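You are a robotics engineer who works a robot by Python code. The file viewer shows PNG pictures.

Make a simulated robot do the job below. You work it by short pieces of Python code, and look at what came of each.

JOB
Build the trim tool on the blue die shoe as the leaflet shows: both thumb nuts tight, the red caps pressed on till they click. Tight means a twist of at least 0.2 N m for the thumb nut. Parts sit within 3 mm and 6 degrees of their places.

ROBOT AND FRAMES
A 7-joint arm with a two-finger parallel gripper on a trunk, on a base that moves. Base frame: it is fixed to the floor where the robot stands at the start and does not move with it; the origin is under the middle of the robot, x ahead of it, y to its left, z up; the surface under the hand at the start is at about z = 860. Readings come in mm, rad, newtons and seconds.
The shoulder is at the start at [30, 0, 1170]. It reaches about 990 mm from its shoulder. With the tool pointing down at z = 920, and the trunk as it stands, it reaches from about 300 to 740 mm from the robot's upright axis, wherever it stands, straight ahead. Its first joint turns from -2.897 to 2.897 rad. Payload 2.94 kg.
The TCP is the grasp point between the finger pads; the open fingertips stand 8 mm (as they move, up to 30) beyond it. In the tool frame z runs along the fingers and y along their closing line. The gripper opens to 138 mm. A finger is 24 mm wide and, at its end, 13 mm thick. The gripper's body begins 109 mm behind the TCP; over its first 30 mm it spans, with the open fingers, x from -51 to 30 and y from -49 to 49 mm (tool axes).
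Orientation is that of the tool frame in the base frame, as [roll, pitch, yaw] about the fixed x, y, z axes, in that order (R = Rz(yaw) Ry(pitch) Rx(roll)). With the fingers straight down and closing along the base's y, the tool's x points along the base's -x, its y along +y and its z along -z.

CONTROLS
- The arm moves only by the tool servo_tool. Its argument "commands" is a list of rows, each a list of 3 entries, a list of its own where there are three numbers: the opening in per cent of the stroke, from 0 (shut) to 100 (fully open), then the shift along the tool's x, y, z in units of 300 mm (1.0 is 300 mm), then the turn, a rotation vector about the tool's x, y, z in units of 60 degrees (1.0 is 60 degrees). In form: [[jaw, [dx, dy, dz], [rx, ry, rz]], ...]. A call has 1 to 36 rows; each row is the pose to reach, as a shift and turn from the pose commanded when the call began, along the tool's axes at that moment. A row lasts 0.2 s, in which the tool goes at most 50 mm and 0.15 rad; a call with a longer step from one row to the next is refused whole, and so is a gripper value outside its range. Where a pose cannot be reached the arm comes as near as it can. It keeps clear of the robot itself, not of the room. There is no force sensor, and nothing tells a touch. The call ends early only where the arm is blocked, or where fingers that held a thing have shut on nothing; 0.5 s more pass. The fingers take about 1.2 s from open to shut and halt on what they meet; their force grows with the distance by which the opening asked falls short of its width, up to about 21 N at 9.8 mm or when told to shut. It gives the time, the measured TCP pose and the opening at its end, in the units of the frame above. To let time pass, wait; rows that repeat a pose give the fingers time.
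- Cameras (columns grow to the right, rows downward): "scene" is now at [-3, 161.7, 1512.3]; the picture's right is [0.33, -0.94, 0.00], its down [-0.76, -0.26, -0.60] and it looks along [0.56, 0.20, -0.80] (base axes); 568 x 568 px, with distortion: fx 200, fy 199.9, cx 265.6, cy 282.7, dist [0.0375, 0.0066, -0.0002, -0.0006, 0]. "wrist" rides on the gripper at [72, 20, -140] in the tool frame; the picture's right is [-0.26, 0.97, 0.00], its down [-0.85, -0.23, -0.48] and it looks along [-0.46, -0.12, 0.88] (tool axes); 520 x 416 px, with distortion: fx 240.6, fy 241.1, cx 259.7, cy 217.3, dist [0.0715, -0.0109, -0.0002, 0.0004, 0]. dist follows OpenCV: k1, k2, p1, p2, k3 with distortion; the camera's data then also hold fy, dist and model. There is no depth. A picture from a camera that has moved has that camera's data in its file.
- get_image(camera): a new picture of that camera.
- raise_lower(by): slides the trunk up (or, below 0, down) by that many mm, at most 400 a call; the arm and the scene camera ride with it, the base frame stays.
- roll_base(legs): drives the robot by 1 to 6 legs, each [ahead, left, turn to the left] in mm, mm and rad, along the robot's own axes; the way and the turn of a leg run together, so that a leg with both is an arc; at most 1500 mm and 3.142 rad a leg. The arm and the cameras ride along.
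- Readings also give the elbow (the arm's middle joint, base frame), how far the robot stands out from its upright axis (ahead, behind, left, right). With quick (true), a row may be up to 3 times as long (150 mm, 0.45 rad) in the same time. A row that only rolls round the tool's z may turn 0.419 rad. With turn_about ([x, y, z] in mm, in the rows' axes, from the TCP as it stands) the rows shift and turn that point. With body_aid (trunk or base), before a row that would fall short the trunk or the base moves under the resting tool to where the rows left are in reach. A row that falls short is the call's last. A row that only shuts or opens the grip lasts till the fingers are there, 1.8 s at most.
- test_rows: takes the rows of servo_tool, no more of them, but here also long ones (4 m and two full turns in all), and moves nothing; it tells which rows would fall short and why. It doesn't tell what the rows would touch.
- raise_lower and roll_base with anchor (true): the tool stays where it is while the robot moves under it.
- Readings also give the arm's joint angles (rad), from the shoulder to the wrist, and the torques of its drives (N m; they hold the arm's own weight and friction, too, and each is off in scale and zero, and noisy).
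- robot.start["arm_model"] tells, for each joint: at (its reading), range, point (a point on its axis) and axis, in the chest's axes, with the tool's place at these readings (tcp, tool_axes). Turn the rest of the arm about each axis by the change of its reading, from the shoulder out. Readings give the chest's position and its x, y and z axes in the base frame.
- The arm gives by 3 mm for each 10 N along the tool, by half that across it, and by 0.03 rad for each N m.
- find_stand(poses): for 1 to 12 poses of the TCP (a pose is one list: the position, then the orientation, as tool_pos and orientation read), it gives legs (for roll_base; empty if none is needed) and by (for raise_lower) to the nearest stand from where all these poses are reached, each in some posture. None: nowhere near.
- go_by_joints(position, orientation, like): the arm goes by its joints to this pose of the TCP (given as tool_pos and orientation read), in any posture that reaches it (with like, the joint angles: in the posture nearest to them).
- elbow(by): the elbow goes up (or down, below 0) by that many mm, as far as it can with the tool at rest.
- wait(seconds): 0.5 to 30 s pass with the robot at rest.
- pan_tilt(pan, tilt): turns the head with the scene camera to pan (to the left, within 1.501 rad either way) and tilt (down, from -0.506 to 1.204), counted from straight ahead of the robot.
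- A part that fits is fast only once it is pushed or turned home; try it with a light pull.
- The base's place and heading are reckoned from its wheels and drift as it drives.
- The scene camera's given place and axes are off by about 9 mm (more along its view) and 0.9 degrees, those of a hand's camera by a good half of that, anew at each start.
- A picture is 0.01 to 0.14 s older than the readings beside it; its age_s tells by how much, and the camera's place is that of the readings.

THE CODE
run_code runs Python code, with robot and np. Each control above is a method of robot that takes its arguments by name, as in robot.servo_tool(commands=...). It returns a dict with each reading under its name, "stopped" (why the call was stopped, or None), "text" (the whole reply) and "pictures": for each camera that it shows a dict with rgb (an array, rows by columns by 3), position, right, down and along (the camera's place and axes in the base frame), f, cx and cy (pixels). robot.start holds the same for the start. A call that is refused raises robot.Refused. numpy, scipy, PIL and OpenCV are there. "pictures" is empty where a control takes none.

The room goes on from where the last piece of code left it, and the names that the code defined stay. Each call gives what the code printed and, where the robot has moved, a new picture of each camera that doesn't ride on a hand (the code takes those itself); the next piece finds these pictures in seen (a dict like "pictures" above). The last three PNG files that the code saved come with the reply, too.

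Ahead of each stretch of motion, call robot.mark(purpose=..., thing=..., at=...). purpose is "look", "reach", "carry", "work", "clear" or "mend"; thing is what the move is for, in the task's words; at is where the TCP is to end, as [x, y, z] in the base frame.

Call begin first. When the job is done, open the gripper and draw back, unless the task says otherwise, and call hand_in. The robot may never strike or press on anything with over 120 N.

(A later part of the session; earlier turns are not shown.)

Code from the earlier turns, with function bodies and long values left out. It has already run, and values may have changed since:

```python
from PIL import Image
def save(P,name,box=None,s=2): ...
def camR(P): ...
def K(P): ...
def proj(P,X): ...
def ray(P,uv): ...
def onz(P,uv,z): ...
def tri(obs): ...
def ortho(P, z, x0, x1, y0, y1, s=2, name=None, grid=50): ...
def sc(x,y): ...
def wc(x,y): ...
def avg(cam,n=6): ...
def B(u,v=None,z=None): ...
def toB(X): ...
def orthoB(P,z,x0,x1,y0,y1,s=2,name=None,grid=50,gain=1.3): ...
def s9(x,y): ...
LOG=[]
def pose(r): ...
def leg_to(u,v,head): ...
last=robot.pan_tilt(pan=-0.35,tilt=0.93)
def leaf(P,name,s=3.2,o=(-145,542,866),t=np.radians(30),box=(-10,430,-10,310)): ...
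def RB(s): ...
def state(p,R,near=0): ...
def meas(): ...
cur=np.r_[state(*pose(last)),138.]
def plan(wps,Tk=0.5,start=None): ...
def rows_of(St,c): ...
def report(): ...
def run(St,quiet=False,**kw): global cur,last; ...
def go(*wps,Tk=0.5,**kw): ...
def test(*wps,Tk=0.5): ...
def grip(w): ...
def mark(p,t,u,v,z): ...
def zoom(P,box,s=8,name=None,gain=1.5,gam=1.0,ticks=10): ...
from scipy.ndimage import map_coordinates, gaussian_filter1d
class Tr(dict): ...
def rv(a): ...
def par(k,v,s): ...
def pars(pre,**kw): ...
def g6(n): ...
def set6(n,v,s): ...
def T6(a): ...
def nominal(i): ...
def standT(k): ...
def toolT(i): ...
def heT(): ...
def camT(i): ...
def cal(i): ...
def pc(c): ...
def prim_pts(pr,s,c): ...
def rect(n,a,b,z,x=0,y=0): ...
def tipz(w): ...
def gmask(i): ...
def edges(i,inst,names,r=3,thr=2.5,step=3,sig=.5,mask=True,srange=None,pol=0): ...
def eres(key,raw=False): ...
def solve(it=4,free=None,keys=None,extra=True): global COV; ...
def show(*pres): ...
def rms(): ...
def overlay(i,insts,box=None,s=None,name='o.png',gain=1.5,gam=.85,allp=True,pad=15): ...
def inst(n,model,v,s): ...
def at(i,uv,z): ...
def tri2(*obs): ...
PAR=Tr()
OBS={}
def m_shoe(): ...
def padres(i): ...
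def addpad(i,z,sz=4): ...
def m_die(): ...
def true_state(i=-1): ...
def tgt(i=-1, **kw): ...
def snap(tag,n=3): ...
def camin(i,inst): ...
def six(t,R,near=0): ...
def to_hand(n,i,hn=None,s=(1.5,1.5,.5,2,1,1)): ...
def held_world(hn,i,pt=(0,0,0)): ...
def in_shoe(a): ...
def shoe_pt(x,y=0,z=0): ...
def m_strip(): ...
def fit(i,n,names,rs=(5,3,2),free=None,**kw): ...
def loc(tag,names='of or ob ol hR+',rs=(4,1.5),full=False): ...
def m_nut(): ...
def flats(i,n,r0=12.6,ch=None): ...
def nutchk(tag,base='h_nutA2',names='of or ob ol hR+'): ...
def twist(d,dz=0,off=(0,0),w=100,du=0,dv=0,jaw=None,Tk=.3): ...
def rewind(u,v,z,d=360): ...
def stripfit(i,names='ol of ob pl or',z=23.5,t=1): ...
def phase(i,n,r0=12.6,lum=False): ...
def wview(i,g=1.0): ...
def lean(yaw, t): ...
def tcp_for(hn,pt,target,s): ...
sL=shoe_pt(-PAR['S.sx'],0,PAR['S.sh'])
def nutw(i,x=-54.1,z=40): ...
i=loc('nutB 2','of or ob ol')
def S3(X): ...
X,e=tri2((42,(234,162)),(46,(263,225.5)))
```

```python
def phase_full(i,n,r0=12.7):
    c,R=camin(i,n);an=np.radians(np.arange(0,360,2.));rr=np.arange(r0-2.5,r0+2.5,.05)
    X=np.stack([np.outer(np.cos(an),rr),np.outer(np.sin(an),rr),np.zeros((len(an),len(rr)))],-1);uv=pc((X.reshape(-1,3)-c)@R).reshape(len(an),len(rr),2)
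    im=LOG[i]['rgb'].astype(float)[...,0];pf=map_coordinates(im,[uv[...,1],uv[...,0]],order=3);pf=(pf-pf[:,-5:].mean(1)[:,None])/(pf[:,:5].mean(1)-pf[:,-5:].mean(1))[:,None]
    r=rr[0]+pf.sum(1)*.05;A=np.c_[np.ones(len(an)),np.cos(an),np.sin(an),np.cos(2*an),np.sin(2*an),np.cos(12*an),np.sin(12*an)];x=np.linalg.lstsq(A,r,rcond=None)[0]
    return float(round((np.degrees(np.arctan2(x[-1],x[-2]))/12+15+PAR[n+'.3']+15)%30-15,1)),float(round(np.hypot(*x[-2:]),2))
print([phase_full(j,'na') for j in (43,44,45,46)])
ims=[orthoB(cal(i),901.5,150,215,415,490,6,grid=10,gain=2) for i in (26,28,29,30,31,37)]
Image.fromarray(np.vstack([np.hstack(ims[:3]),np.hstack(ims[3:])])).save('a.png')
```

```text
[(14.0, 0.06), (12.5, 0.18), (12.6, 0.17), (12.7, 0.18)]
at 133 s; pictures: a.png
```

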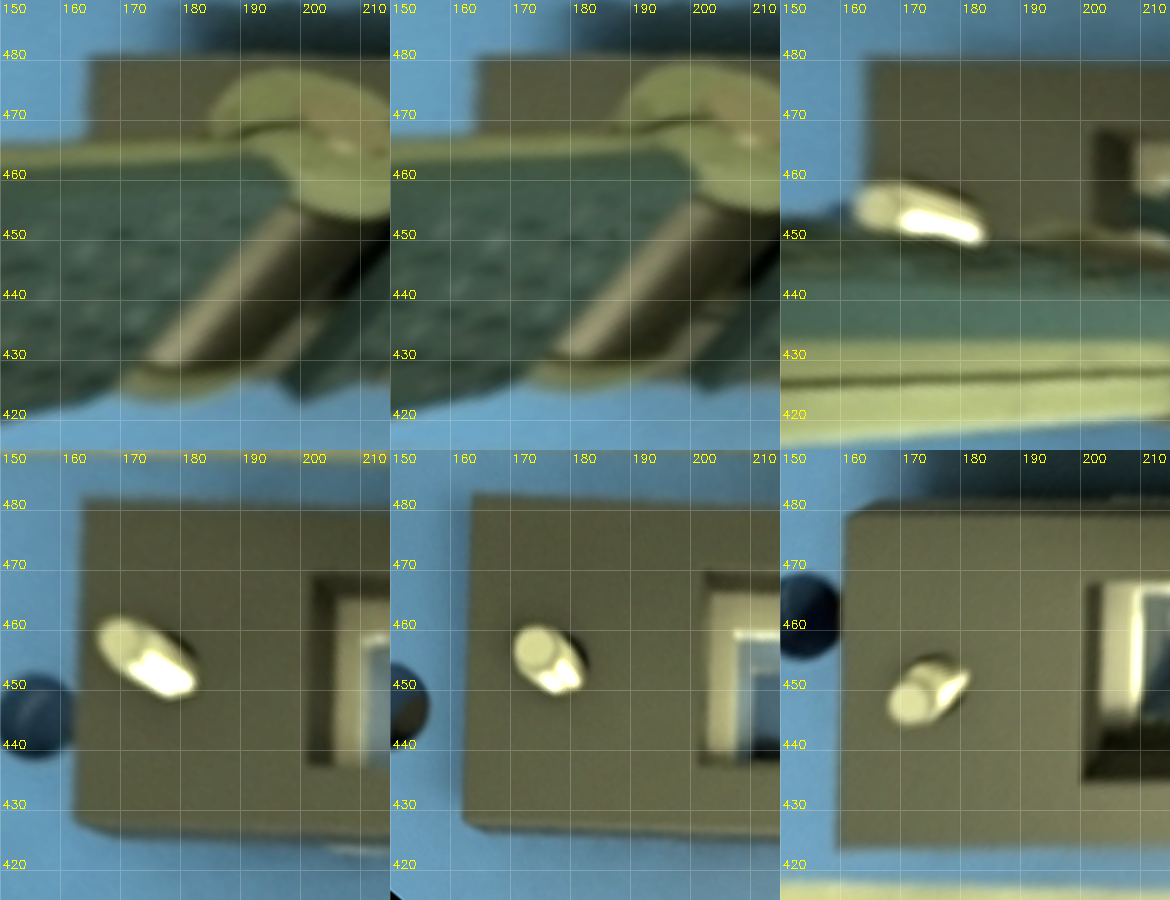

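```python
mark('mend','the first thumb nut, backing it off to level the plate',284,450,936)
go(dict(jaw=42,t=.3),Tk=.1,quiet=True)
go(dict(z=972,sp=110),dict(u=284.0,v=450.1,yaw=-197.4,sp=150),dict(z=935.7,sp=60),Tk=.4)
i=loc('at nutA','of or ob ol hR+');nutw(i,54.1,36)
overlay(i,'shoe nb',(140,100,380,280),s=4,name='a.png')
```

```text
t=136.3 cmd [ 284.   450.1  935.7 -197.4    0.     0.    42. ] 
  meas-cmd [ 1.3   0.38 -0.7  -0.18  0.08  0.07] w 41.9 stopped None 
  q [-0.653, 0.845, -1.286, 2.279, 1.1, 0.939, 2.075] tau [0.59, -11.93, -5.75, -4.31, -0.12, -0.09, 0.07] trunk [-390.0, 64.0]
snap 47 at nutA cam in tool [  72.81   18.88 -139.36] [-19.83 -26.07 102.75]
  true-cmd [ 1.11  0.53 -1.32 -0.12  0.1   0.1 ] res 0.17
  nut [54.25 -0.04 24.08] phase (-14.6, 0.06) (12.7, 0.1) yaw%30 12.6 tool [52.85  0.73 55.2 ]
at 136 s; pictures: scene, a.png
```

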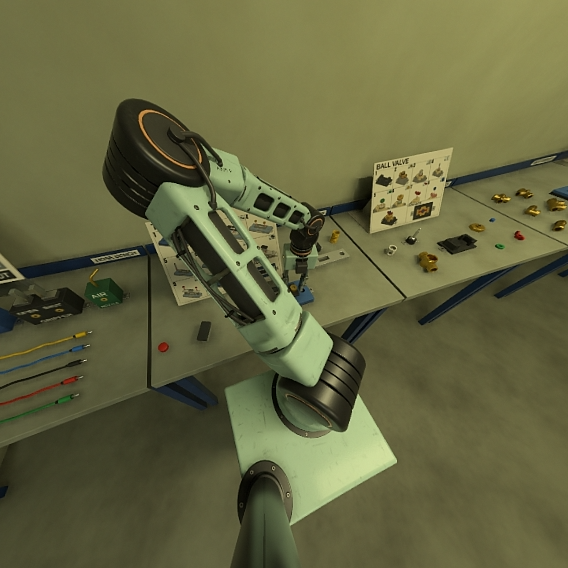

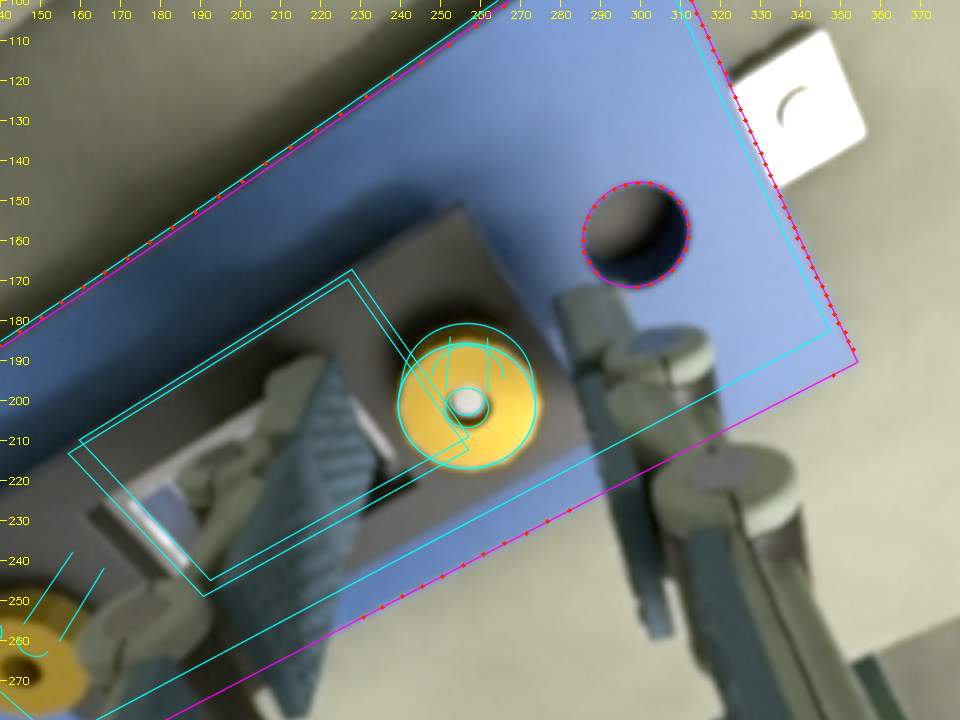

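```python
go(dict(du=.9,dv=-.6,dz=.6,jaw=34,t=.15),Tk=.05,quiet=True);grip(0)
twist(45,.1,w=50,du=-.4)
i=loc('nutA back','of or ob ol');nutw(i,54.1,36);print(phase_full(i,'nb'))
zoom(LOG[i],(140,60,380,280),4,'a.png',gain=1.1)
```

```text
t=137.7 cmd [ 284.9  449.5  936.3 -197.4    0.     0.     0. ] 
  meas-cmd [ 1.43  0.67 -0.4  -0.18  0.08  0.07] w 25.1 stopped None 
  q [-0.649, 0.843, -1.29, 2.278, 1.096, 0.939, 2.073] tau [-1.14, -11.79, -5.24, -4.2, 0.09, 0.48, 0.2] trunk [-390.0, 64.0]
t=139.5 cmd [ 284.5  449.5  936.4 -152.4    0.     0.     0. ] 
  meas-cmd [ 1.49  0.77 -0.8   0.08 -0.19 -0.14] w 26.0 stopped None 
  q [-0.588, 0.712, -1.173, 2.279, 0.972, 0.815, 1.382] tau [-0.53, -11.66, -3.61, -3.72, -0.3, 0.9, -0.04] trunk [-390.0, 64.0]
snap 48 nutA back cam in tool [  71.58   19.25 -139.88] [-19.7  -25.83 102.73]
  true-cmd [ 1.76  1.39 -0.96  0.03 -0.08 -0.11] res 0.15
  nut [54.19  0.06 23.61] phase (11.0, 4.97) (11.4, 0.17) yaw%30 -2.4 tool [53.99  1.02 56.26]
(13.6, 0.13)
at 139 s; pictures: scene, a.png
```

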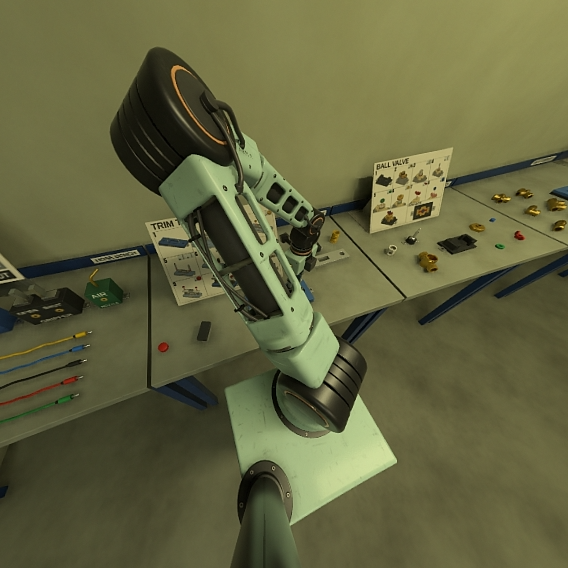

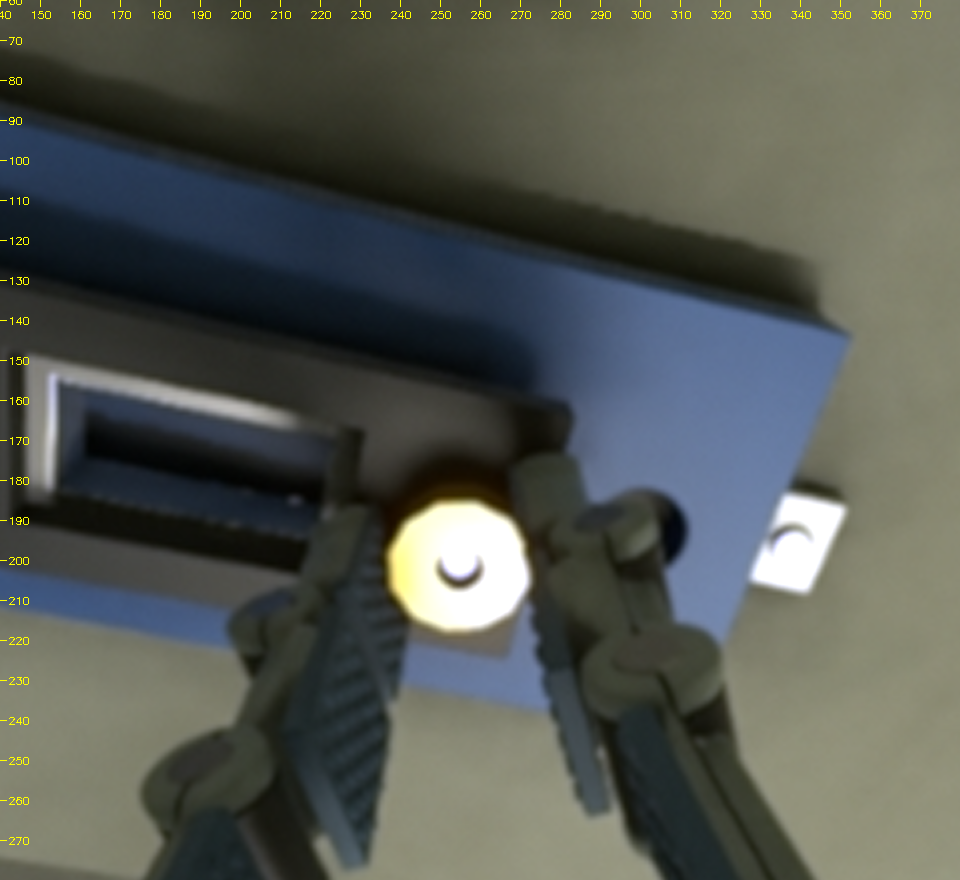

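```python
ims=[orthoB(cal(i),901.5,150,310,415,490,6,grid=10,gain=1.6) for i in (37,48)]
Image.fromarray(np.vstack(ims)).save('a.png')
def edge_at(i,p0,p1,nrm,z,r=4):
    P=cal(i);s=np.linspace(0,1,15)[:,None,None];d=np.arange(-r,r,.05)
    X=np.array(p0)*(1-s)+np.array(p1)*s+d[None,:,None]*np.array(nrm);X=np.concatenate([X,np.full(X.shape[:2]+(1,),z)],-1)
    t,R=T6(g6('shoe'));uv=proj(P,B(X@R.T+t));pf=np.stack([map_coordinates(P['rgb'][...,k].astype(float),[uv[...,1],uv[...,0]],order=3).mean(0) for k in range(3)],-1)
    g=np.linalg.norm(gaussian_filter1d(pf,6,axis=0,order=1),axis=1);return d[g.argmax()]
def lefth(i):
    c=S3(camT(i)[0]);o=[edge_at(i,(-67.7,a),(-67.7,b),(1,0),22.3,6) for a,b in((-24,-18),(20,25))]
    sl=(-67.7-c[0])/(c[2]-22.3);return np.array(o),np.array(o)/sl
for j in (21,27,30,31,35,36,37,48): print(j,lefth(j))
```

```text
21 (array([-1.05, -0.85]), array([2.78, 2.25]))
27 (array([ 1.3, -0.7]), array([-4.06,  2.18]))
30 (array([-2. , -1.7]), array([2.6 , 2.21]))
31 (array([-2.05, -1.95]), array([4.85, 4.61]))
35 (array([-2.8, -2.9]), array([6.78, 7.02]))
36 (array([-3.5 , -3.45]), array([6.88, 6.78]))
37 (array([-4.7, -4.6]), array([7.5 , 7.34]))
48 (array([-2.75, -2.8 ]), array([4.46, 4.54]))
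at 139 s; pictures: a.png
```

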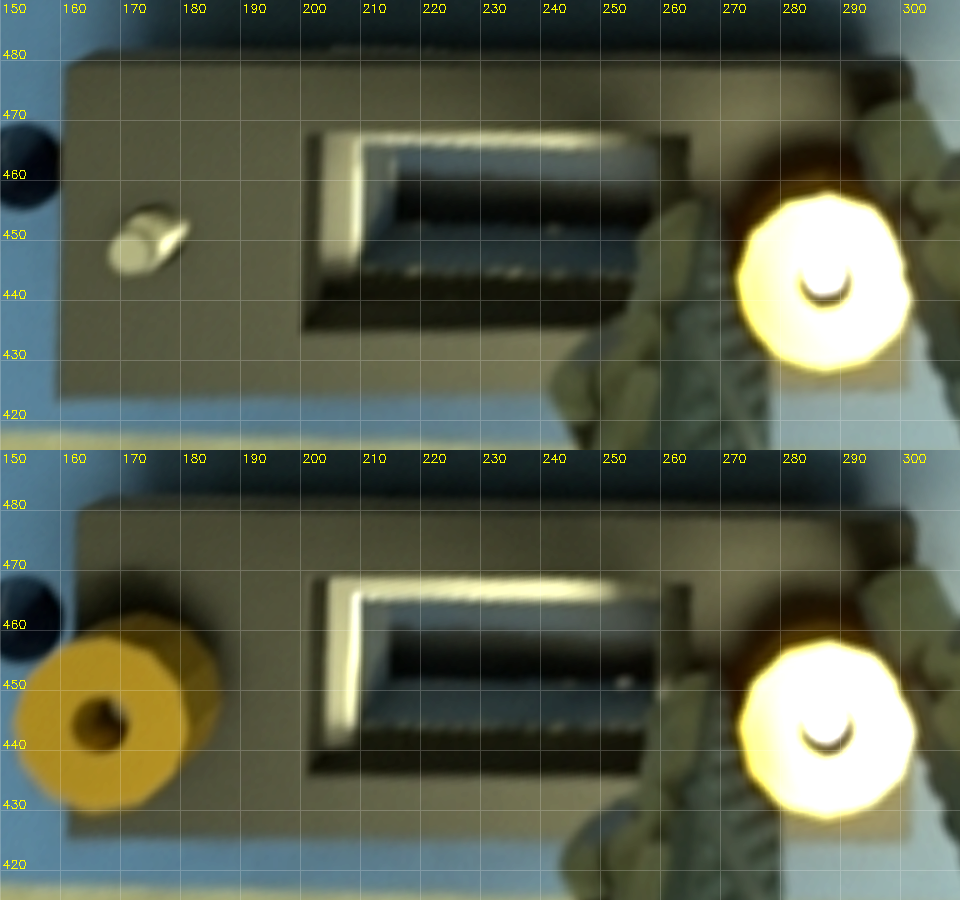

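```python
mark('mend','the second thumb nut, slackening it to free the first',177,452.7,940)
go(dict(jaw=42,t=.3),Tk=.1,quiet=True)
go(dict(z=972,sp=110),dict(u=176.9,v=452.4,yaw=-169.5,sp=150),dict(z=941.0,sp=60),Tk=.4)
i=loc('at nutB','of or ob ol hL+');nutw(i,-54.1,41.7);print(phase_full(i,'nb'))
overlay(i,'shoe nb',(140,100,380,280),s=4,name='a.png',gain=1.1)
```

```text
t=142.5 cmd [ 176.9  452.4  941.  -169.5    0.     0.    42. ] 
  meas-cmd [ 0.16 -0.57 -1.7   0.11 -0.25  0.1 ] w 42.2 stopped None 
  q [-1.0, 0.763, -1.299, 2.356, 1.047, 0.876, 1.902] tau [0.21, -10.93, -5.51, -4.33, -0.27, -0.1, 0.05] trunk [-390.0, 64.0]
snap 49 at nutB cam in tool [  71.77   20.35 -139.94] [-19.98 -25.99 102.72]
  true-cmd [ 0.03  0.25 -1.66  0.08 -0.26  0.09] res 0.15
  nut [-53.99   0.06  28.41] phase (14.7, 0.07) (10.8, 0.13) yaw%30 10.5 tool [-55.35  -0.25  60.16]
(11.7, 0.14)
at 143 s; pictures: scene, a.png
```

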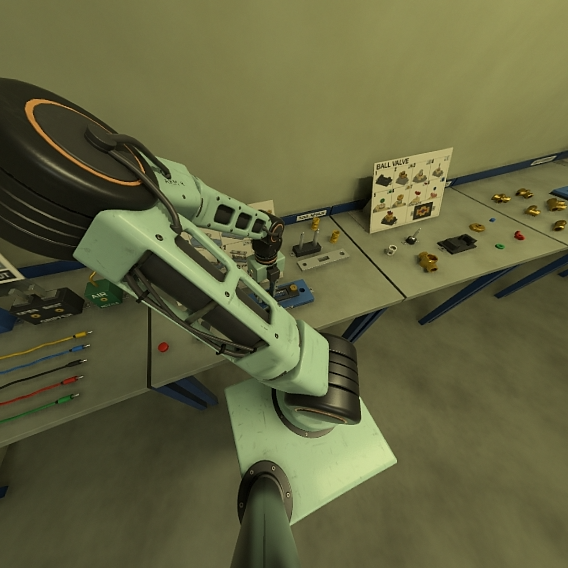

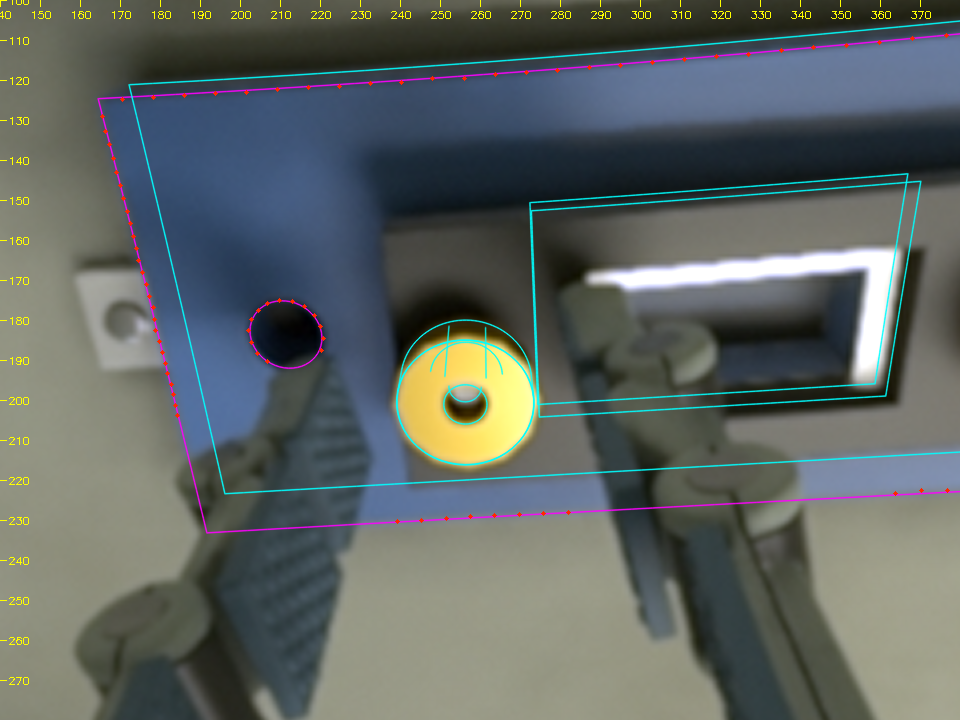

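```python
go(dict(du=.8,dv=.2,dz=.8,jaw=34,t=.15),Tk=.05,quiet=True);grip(0)
twist(15,.1,w=25,du=-.2)
i=loc('nutB back','of or ob ol');nutw(i,-54.1,41.7);print(phase_full(i,'nb'))
zoom(LOG[i],(180,130,340,270),6,'a.png',gain=1.1)
```

```text
t=144.0 cmd [ 177.7  452.6  941.8 -169.5    0.     0.     0. ] 
  meas-cmd [ 0.56  1.25 -0.6   0.11 -0.22 -0.08] w 25.5 stopped None 
  q [-1.0, 0.763, -1.302, 2.353, 1.044, 0.878, 1.904] tau [-1.16, -10.95, -4.5, -4.24, 0.04, 0.6, 0.12] trunk [-390.0, 64.0]
t=145.9 cmd [ 177.5  452.6  941.9 -154.5    0.     0.     0. ] 
  meas-cmd [ 0.87  0.95 -0.6  -0.17 -0.22  0.19] w 25.5 stopped None 
  q [-0.974, 0.707, -1.26, 2.354, 0.998, 0.829, 1.677] tau [-0.55, -12.31, -6.38, -5.84, -0.19, -0.07, 0.13] trunk [-390.0, 64.0]
snap 50 nutB back cam in tool [  71.1    18.7  -138.93] [-19.8  -25.82 102.68]
  true-cmd [ 0.88  0.82 -1.26 -0.15 -0.12  0.19] res 0.09
  nut [-54.01   0.07  27.99] phase (10.4, 0.0) (-7.6, 0.09) yaw%30 -4.5 tool [-53.91   0.56  61.46]
(-7.4, 0.1)
at 146 s; pictures: scene, a.png
```

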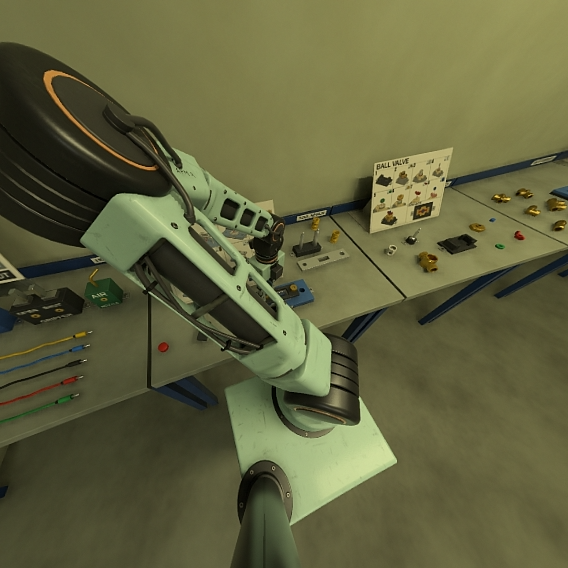

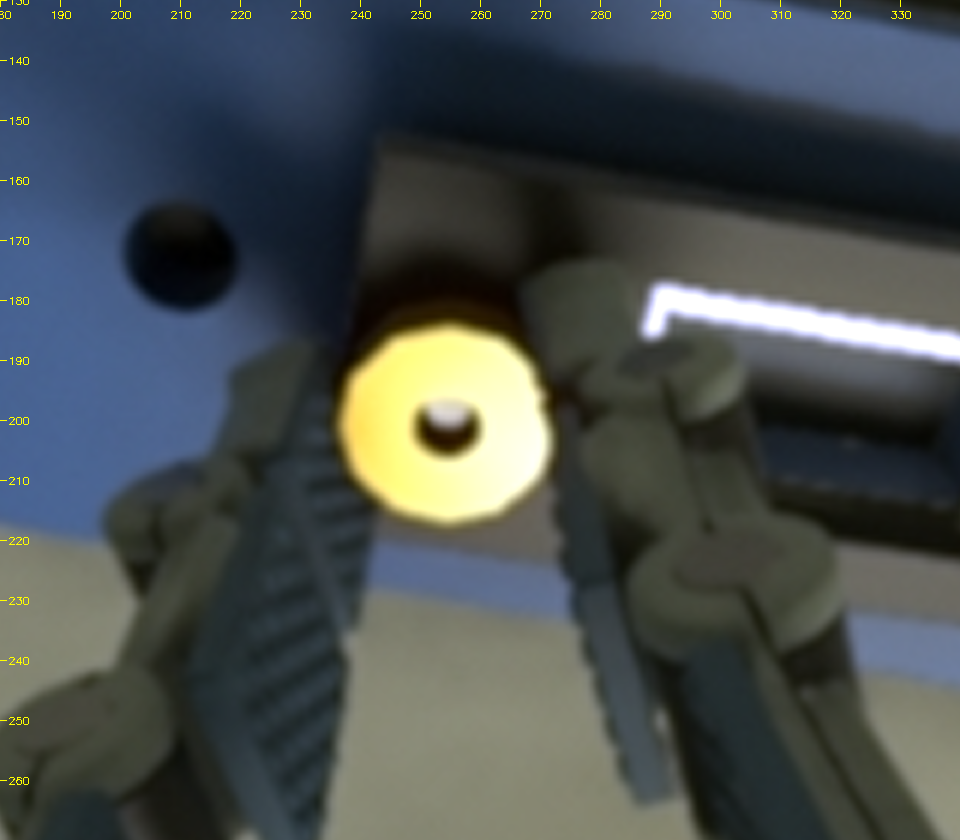

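```python
twist(314,1.5,w=90,du=-.4)
i=loc('nutB back 2','of or ob ol');nutw(i,-54.1,43)
Image.fromarray(np.hstack([zoom(LOG[j],(210,165,290,235),6,gam=.7) for j in (44,46,i)])).save('b.png')
```

```text
t=150.1 cmd [177.1 452.6 943.4 159.5   0.    0.    0. ] 
  meas-cmd [ 2.97  0.14 -2.6   0.28  0.01  0.03] w 25.5 stopped None 
  q [0.059, 0.288, -0.035, 2.356, 0.019, 0.496, -2.908] tau [-0.27, -14.05, 1.38, -7.74, 0.08, -0.41, 0.02] trunk [-390.0, 64.0]
snap 51 nutB back 2 cam in tool [  70.57   18.02 -141.21] [-19.74 -25.93 102.93]
  true-cmd [ 1.37 -0.16 -1.73  0.2   0.09  0.01] res 0.25
  nut [-53.95  -0.08  30.11] phase (10.0, 0.1) (-11.6, 0.94) yaw%30 9.5 tool [-53.8   -0.41  62.49]
at 150 s; pictures: scene, b.png
```

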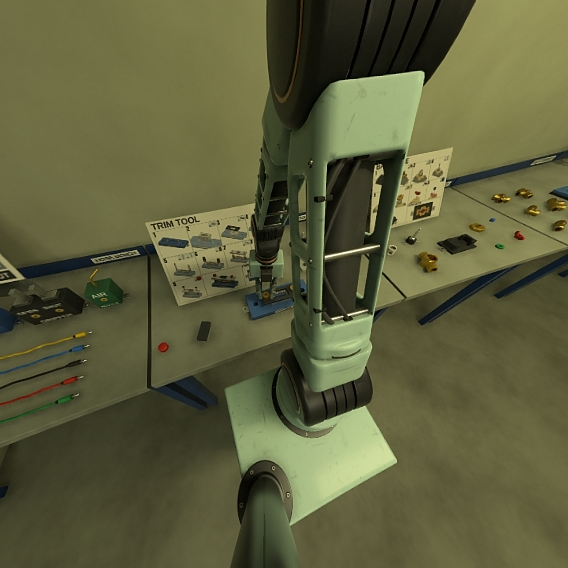

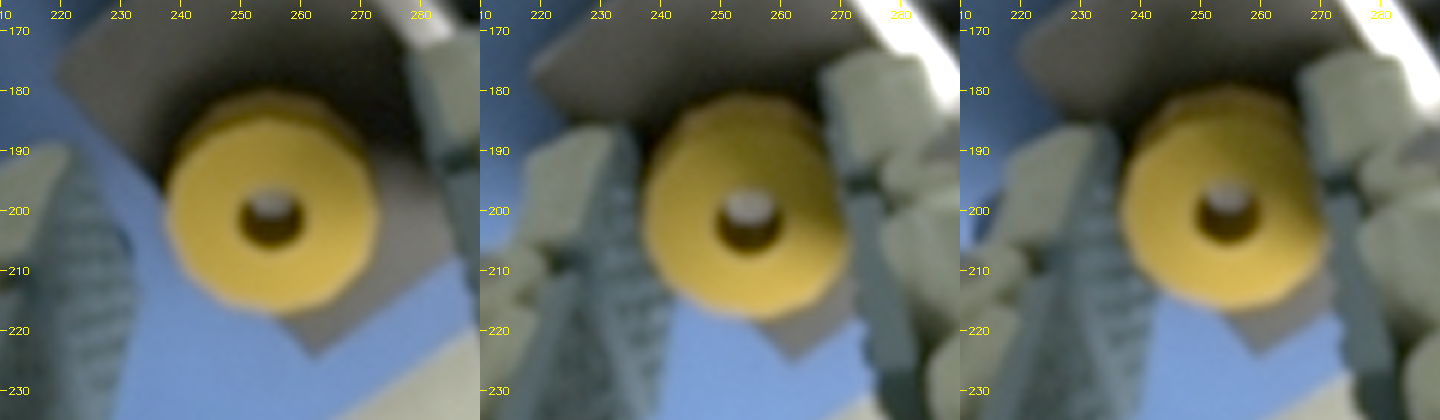

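```python
mark('mend','the first thumb nut, backing it off to level the plate',284,450,936)
go(dict(jaw=42,dz=-.8,t=.3),Tk=.1,quiet=True)
go(dict(z=972,sp=80,dyaw=-45,w=112),dict(u=284.7,v=449.3,yaw=-90,sp=150,w=112),dict(z=936.0,yaw=-137.4,sp=60,w=112),Tk=.4)
i=loc('at nutA','of or ob ol hR+');nutw(i,54.1,36.5);print(phase_full(i,'nb'),lefth(i))
zoom(LOG[i],(80,60,380,280),4,'a.png',gain=1.1)
```

```text
Traceback (most recent call last):
  File "code62", line 4, in <module>
    go(dict(z=972,sp=80,dyaw=-45,w=112),dict(u=284.7,v=449.3,yaw=-90,sp=150,w=112),dict(z=936.0,yaw=-137.4,sp=60,w=112),Tk=.4)
    ~~^^^^^^^^^^^^^^^^^^^^^^^^^^^^^^^^^^^^^^^^^^^^^^^^^^^^^^^^^^^^^^^^^^^^^^^^^^^^^^^^^^^^^^^^^^^^^^^^^^^^^^^^^^^^^^^^^^^^^^^^
  File "code6", line 43, in go
    def go(*wps,Tk=0.5,**kw): run(plan(wps,Tk),**kw)
                              ~~~^^^^^^^^^^^^^^^^^^^
  File "code6", line 38, in run
    last=robot.servo_tool(commands=rows_of(ch,cur),**kw);cur=np.array(ch[-1],float)
Refused: row 2 steps farther than a row can; nothing moved
at 151 s; pictures: scene
```

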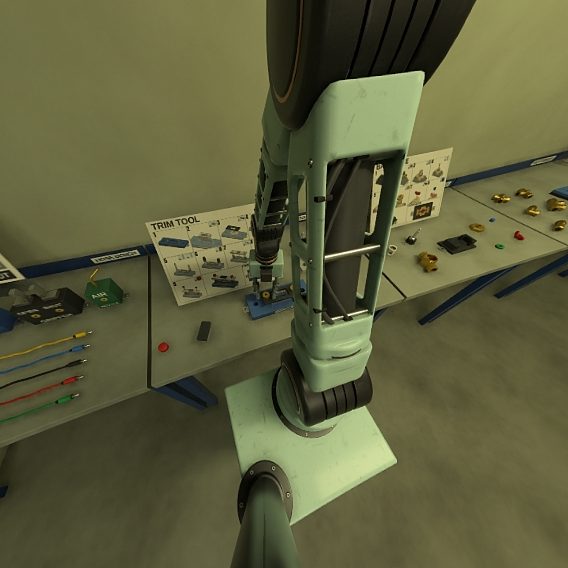

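```python
go(dict(z=974,sp=70,dyaw=-45,w=100),dict(u=284.7,v=449.3,yaw=-85,sp=150,w=100),dict(yaw=-105,w=100),dict(z=936.0,yaw=-137.4,sp=60,w=100),Tk=.4,quick=True)
i=loc('at nutA','of or ob ol hR+');nutw(i,54.1,36.5);print(phase_full(i,'nb'),lefth(i))
zoom(LOG[i],(80,60,380,280),4,'a.png',gain=1.1)
```

```text
t=155.8 cmd [ 284.7  449.3  936.  -137.4    0.     0.    42. ] 
  meas-cmd [ 0.36  0.99  0.7  -0.19 -0.06  0.07] w 41.8 stopped None 
  q [-0.447, 0.559, -0.974, 2.279, 0.773, 0.679, 1.292] tau [0.53, -10.97, -3.54, -5.32, -0.26, 0.05, 0.12] trunk [-390.0, 64.0]
snap 52 at nutA cam in tool [  71.52   19.88 -139.23] [-20.09 -25.9  102.71]
  true-cmd [ 0.88  1.14 -0.23 -0.16 -0.05 -0.04] res 0.15
  nut [54.19  0.14 24.24] phase (-14.5, 0.17) (12.2, 0.13) yaw%30 12.6 tool [53.32  0.55 56.59]
(14.0, 0.14) (array([-2.95, -2.95]), array([5.81, 5.81]))
at 156 s; pictures: scene, a.png
```

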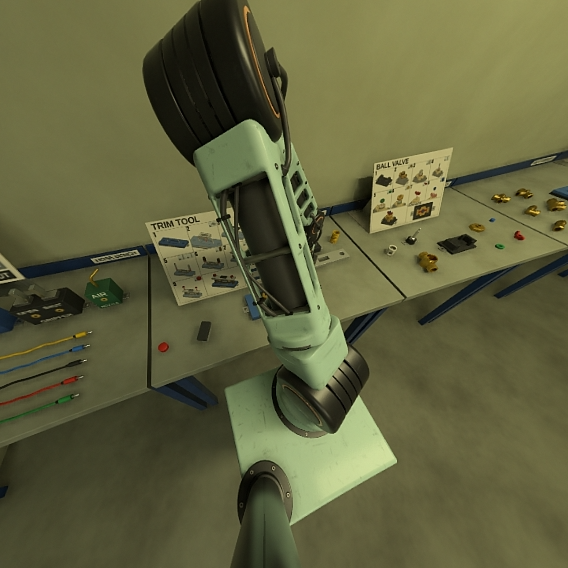

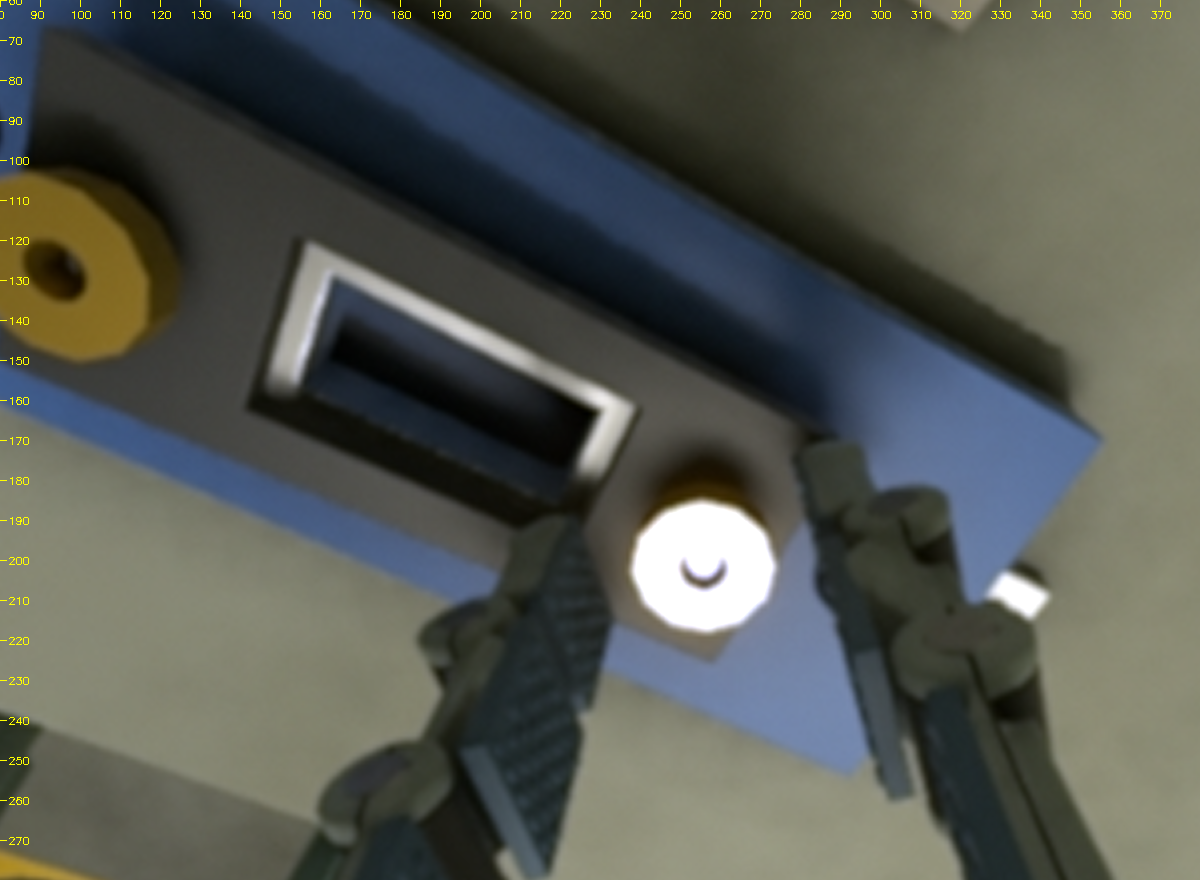

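```python
go(dict(du=.5,dv=-.5,dz=-.4,jaw=34,t=.15),Tk=.05,quiet=True);grip(0)
twist(15,0,w=30,du=-.2)
i=loc('nutA back','of or ob ol');nutw(i,54.1,36.5);print(phase_full(i,'nb'),lefth(i))
zoom(LOG[i],(180,130,340,270),5,'a.png',gain=1.1)
```

```text
t=157.2 cmd [ 285.2  448.8  935.6 -137.4    0.     0.     0. ] 
  meas-cmd [ 1.54 -0.24 -0.3  -0.19  0.02 -0.03] w 25.1 stopped None 
  q [-0.442, 0.56, -0.97, 2.281, 0.777, 0.672, 1.285] tau [-0.53, -11.5, -2.34, -4.12, -0.2, 0.71, 0.08] trunk [-390.0, 64.0]
t=158.3 cmd [ 285.   448.8  935.6 -122.4    0.     0.     0. ] 
  meas-cmd [ 2.35  0.91 -2.4  -0.41  0.05 -0.1 ] w 26.0 stopped None 
  q [-0.396, 0.525, -0.909, 2.283, 0.719, 0.642, 1.079] tau [-0.36, -12.76, -2.5, -3.74, -0.72, 1.31, -0.06] trunk [-390.0, 64.0]
snap 53 nutA back cam in tool [  71.57   18.64 -140.44] [-19.97 -26.02 102.67]
  true-cmd [ 1.53  0.57 -2.17 -0.46  0.05 -0.08] res 0.27
  nut [54.08  0.04 24.49] phase (13.1, 1.89) (13.1, 0.2) yaw%30 -2.4 tool [54.31 -0.49 54.25]
(13.9, 0.13) (array([-2.45, -2.65]), array([5.76, 6.23]))
at 158 s; pictures: scene, a.png
```

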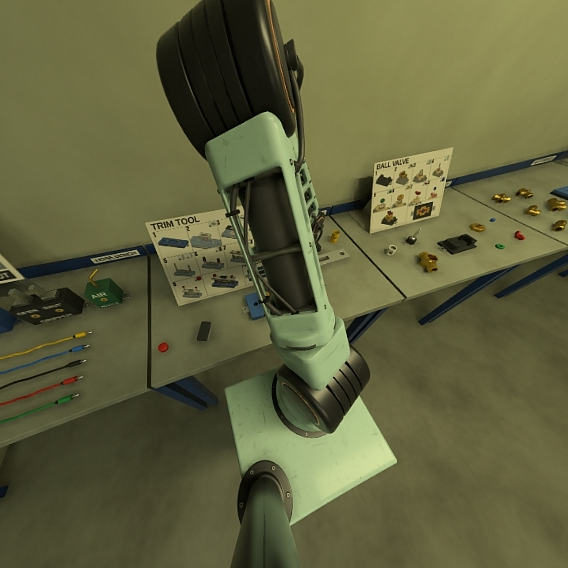

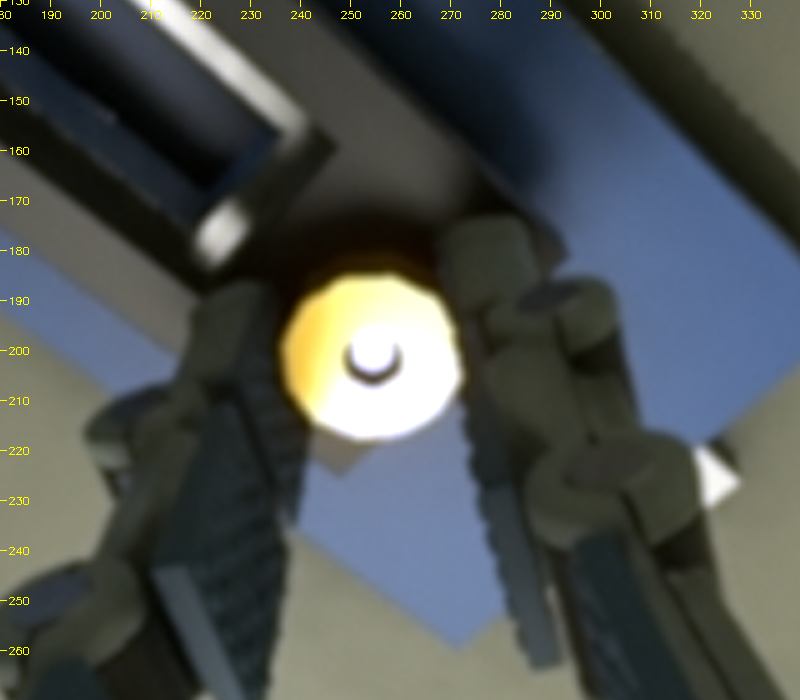

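```python
mark('mend','the second thumb nut, slackening it fully',177,452.7,942)
go(dict(jaw=42,t=.3),Tk=.1,quiet=True)
go(dict(z=973,sp=110),dict(u=177.5,v=452.3,yaw=-110,sp=150),dict(z=942.6,sp=60),Tk=.4)
i=loc('at nutB','of or ob ol hL+');a=nutw(i,-54.1,43);d=shoe_pt(-54.1)[:2]-true_state()[:2];print(d,lefth(i))
go(dict(du=.8*d[0],dv=.8*d[1],jaw=34,t=.15),Tk=.05,quiet=True);grip(0)
twist(150,1.6,w=80)
i=loc('nutB off','of or ob ol hL+');nutw(i,-54.1,44);print(lefth(i))
zoom(LOG[i],(160,100,360,270),5,'a.png',gain=1.5)
```

```text
t=161.5 cmd [ 177.5  452.3  942.6 -110.     0.     0.    42. ] 
  meas-cmd [ 2.76 -1.85 -1.2   0.02 -0.17  0.12] w 42.2 stopped None 
  q [-0.707, 0.431, -0.899, 2.36, 0.623, 0.6, 1.225] tau [0.67, -9.64, -2.05, -5.19, -0.13, -0.09, 0.05] trunk [-390.0, 64.0]
snap 54 at nutB cam in tool [  71.95   19.6  -140.7 ] [-19.79 -25.96 102.79]
  true-cmd [ 1.68 -1.67 -0.94 -0.03 -0.16  0.2 ] res 0.1
  nut [-54.15   0.06  29.5 ] phase (14.0, 7.65) (6.4, 0.17) yaw%30 10.0 tool [-53.04  -2.2   62.48]
[-0.99  2.23] (array([-1.55,  1.  ]), array([-6.3 ,  4.07]))
t=162.8 cmd [ 176.7   454.09  942.6  -110.      0.      0.      0.  ] 
  meas-cmd [ 1.47 -1.08  0.2   0.02 -0.17  0.12] w 25.0 stopped None 
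  q [-0.712, 0.433, -0.902, 2.353, 0.621, 0.607, 1.234] tau [0.64, -9.74, -2.37, -4.97, -0.23, 0.08, 0.1] trunk [-390.0, 64.0]
t=165.3 cmd [176.7  454.09 944.2   40.     0.     0.     0.  ] 
  meas-cmd [ 1.33 -1.71  0.2  -0.02 -0.31 -0.07] w 25.0 stopped None 
  q [-0.152, 0.297, -0.262, 2.349, 0.15, 0.513, -0.941] tau [-0.41, -12.38, 0.34, -6.79, 0.09, -0.74, 0.1] trunk [-390.0, 64.0]
snap 55 nutB off cam in tool [  71.89   18.3  -138.2 ] [-19.88 -26.14 102.59]
  true-cmd [ 1.32 -0.89 -0.94 -0.06 -0.26 -0.05] res 0.14
  nut [-54.15  -0.06  31.09] phase (4.4, 0.06) (-3.4, 0.14) yaw%30 10.0 tool [-54.26   0.33  64.08]
(array([-3.5, -1.8]), array([15.24,  7.84]))
at 165 s; pictures: scene, a.png
```

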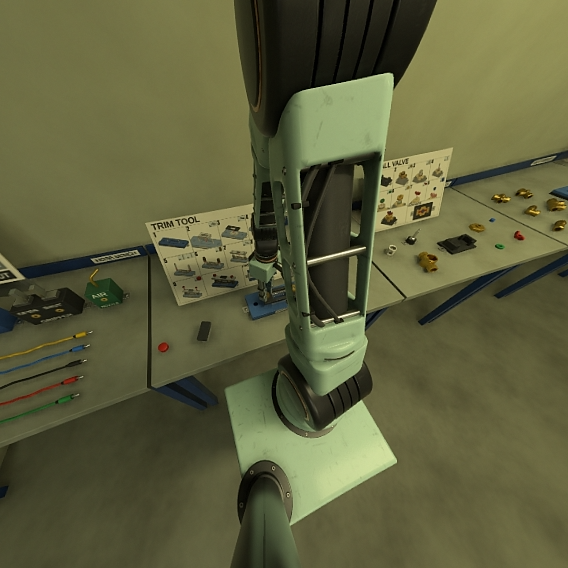

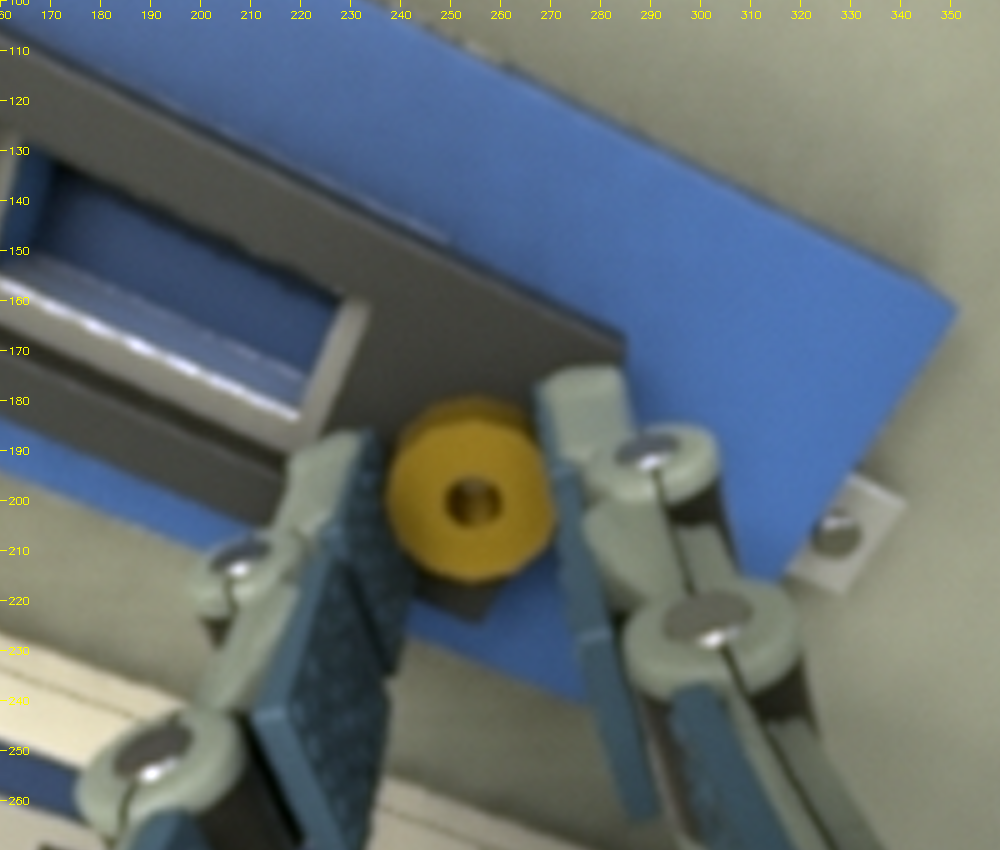

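```python
mark('mend','the first thumb nut, backing it off to level the plate',284,450,936)
go(dict(jaw=42,t=.3),Tk=.1,quiet=True)
go(dict(z=976,sp=70,dyaw=-20,w=100),dict(u=285.2,v=448.8,yaw=-100,sp=150,w=100),dict(yaw=-115,w=100),dict(z=936.3,yaw=-136.8,sp=60,w=100),Tk=.4,quick=True)
i=loc('at nutA','of or ob ol hR+');nutw(i,54.1,36.5);print(phase_full(i,'nb'),lefth(i))
zoom(LOG[i],(40,60,380,280),3.6,'a.png',gain=1.1)
```

```text
t=169.6 cmd [ 285.2  448.8  936.3 -136.8    0.     0.    42. ] 
  meas-cmd [ 1.67 -1.03  0.2   0.01  0.22 -0.15] w 41.5 stopped None 
  q [-0.38, 0.504, -0.894, 2.288, 0.689, 0.634, 1.342] tau [0.35, -11.33, -2.63, -4.98, -0.21, -0.11, 0.06] trunk [-390.0, 64.0]
snap 56 at nutA cam in tool [  71.85   19.07 -139.54] [-19.92 -25.97 102.61]
  true-cmd [ 1.39 -1.59  0.35  0.05  0.23 -0.13] res 0.27
  nut [54.04  0.05 24.63] phase (-12.5, 0.37) (13.9, 0.14) yaw%30 13.2 tool [54.43 -2.65 57.47]
(13.9, 0.13) (array([-3.2, -3.3]), array([6.35, 6.55]))
at 170 s; pictures: scene, a.png
```

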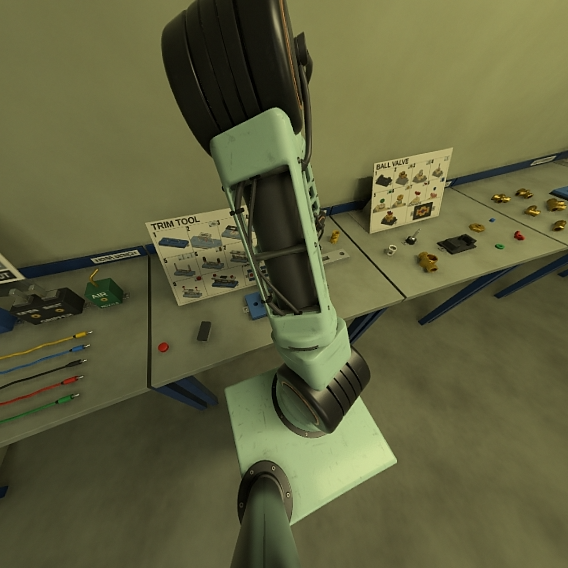

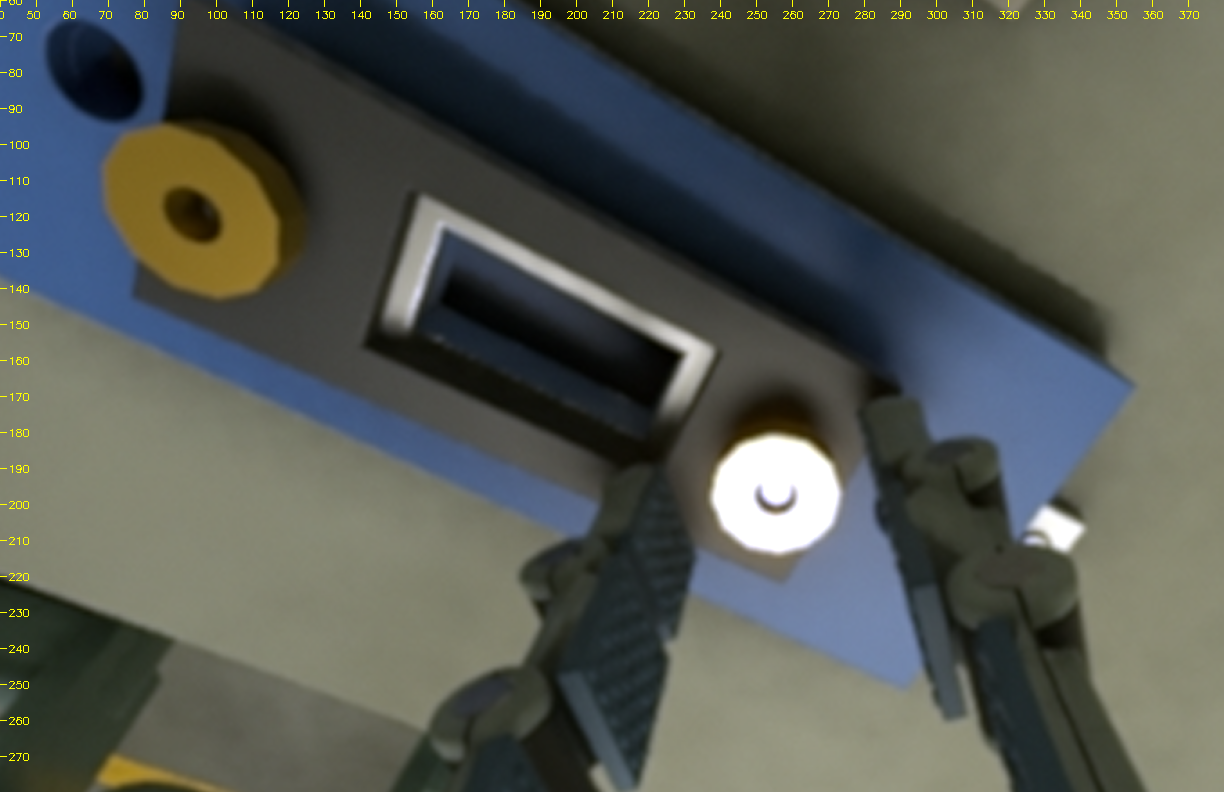

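```python
def centre(x,z=None,g=.9,jaw=34):
    s=true_state();d=shoe_pt(x)[:2]-s[:2];dz=0 if z is None else PAR['shoe.2']+z-s[2]
    go(dict(du=g*d[0],dv=g*d[1],dz=g*dz,jaw=jaw,t=.15),Tk=.05,quiet=True)
centre(54.1,56.3);grip(0)
twist(15,0.3,w=30)
i=loc('nutA back','of or ob ol');nutw(i,54.1,36.5);print(phase_full(i,'nb'),lefth(i))
zoom(LOG[i],(180,130,340,270),5,'a.png',gain=1.1)
```

```text
t=171.5 cmd [ 284.97  451.2   935.25 -136.8     0.      0.      0.  ] 
  meas-cmd [ 1.52 -1.55  1.15  0.12  0.1  -0.11] w 25.3 stopped None 
  q [-0.375, 0.515, -0.885, 2.279, 0.695, 0.635, 1.342] tau [0.55, -11.64, -2.86, -6.29, 0.03, -0.52, 0.15] trunk [-390.0, 64.0]
t=172.6 cmd [ 284.97  451.2   935.55 -121.8     0.      0.      0.  ] 
  meas-cmd [ 1.2  -1.16  0.85 -0.38 -0.13  0.08] w 25.3 stopped None 
  q [-0.323, 0.492, -0.824, 2.272, 0.637, 0.623, 1.14] tau [1.3, -12.88, -4.02, -8.45, -0.17, -1.41, 0.06] trunk [-390.0, 64.0]
snap 57 nutA back cam in tool [  71.88   20.55 -138.95] [-19.82 -26.01 102.6 ]
  true-cmd [ 0.89 -0.97 -0.29 -0.38 -0.14  0.13] res 0.28
  nut [54.08  0.04 24.6 ] phase (3.9, 0.51) (-3.9, 0.08) yaw%30 -1.8 tool [53.61  0.34 56.07]
(-3.1, 0.1) (array([-2.85, -3.05]), array([6.85, 7.33]))
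at 173 s; pictures: scene, a.png
```

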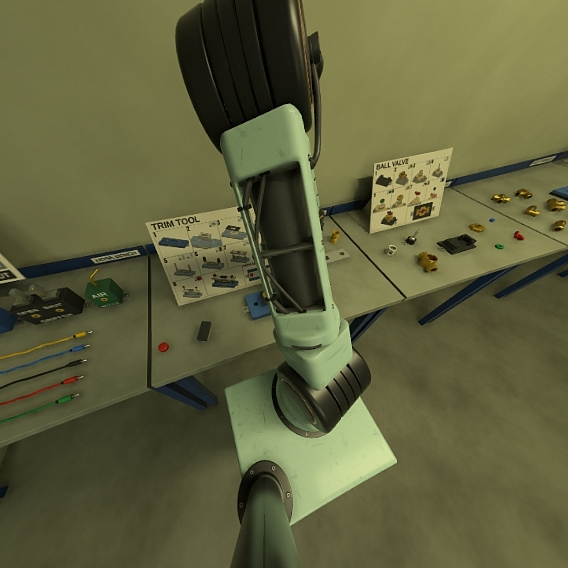

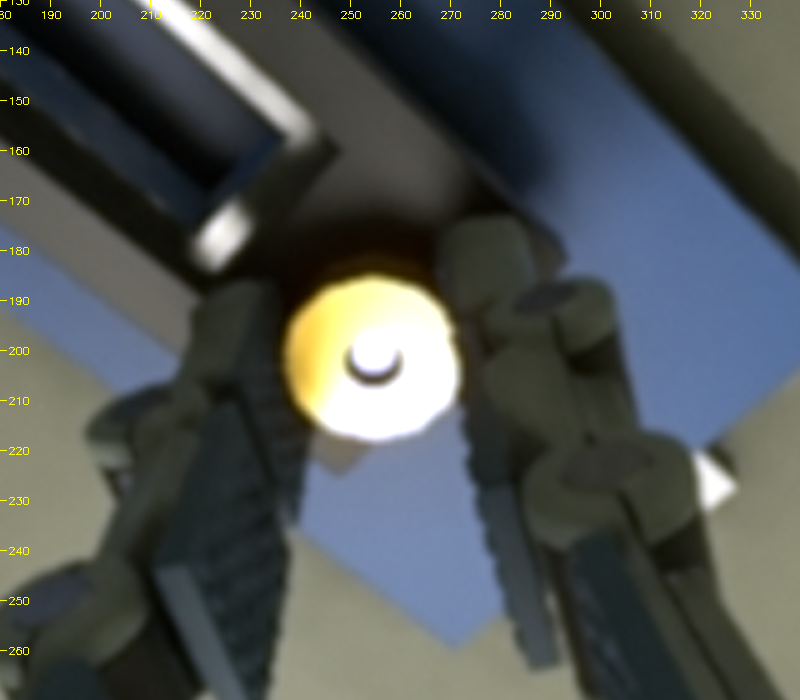

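```python
twist(245,0.6,w=80,du=-.5,dv=-.9)
i=loc('nutA backed','of or ob ol hR+');nutw(i,54.1,37.5);print(lefth(i),lefth(26),lefth(28))
Image.fromarray(np.hstack([orthoB(cal(j),901.5,150,250,415,490,6,grid=10,gain=1.8) for j in (26,i)])).save('a.png')
```

```text
t=176.5 cmd [284.47 450.3  936.15 123.2    0.     0.     0.  ] 
  meas-cmd [ 2.41 -0.33  0.85  0.14 -0.2  -0.07] w 25.3 stopped None 
  q [0.565, 0.358, 0.188, 2.274, -0.138, 0.52, -2.433] tau [-0.78, -13.95, 1.64, -6.85, -0.03, -0.93, 0.1] trunk [-390.0, 64.0]
snap 58 nutA backed cam in tool [  71.38   20.09 -140.5 ] [-19.8  -26.16 102.81]
  true-cmd [ 2.55 -0.08  0.28  0.1  -0.12 -0.06] res 0.2
  nut [54.16 -0.04 25.36] phase (2.2, 0.13) (12.3, 1.37) yaw%30 3.2 tool [54.77  0.37 57.24]
(array([-2.05, -0.45]), array([1.85, 0.41])) (array([ 4.75, -0.7 ]), array([-4.5 ,  0.66])) (array([-3.85, -0.95]), array([3.58, 0.88]))
at 176 s; pictures: scene, a.png
```

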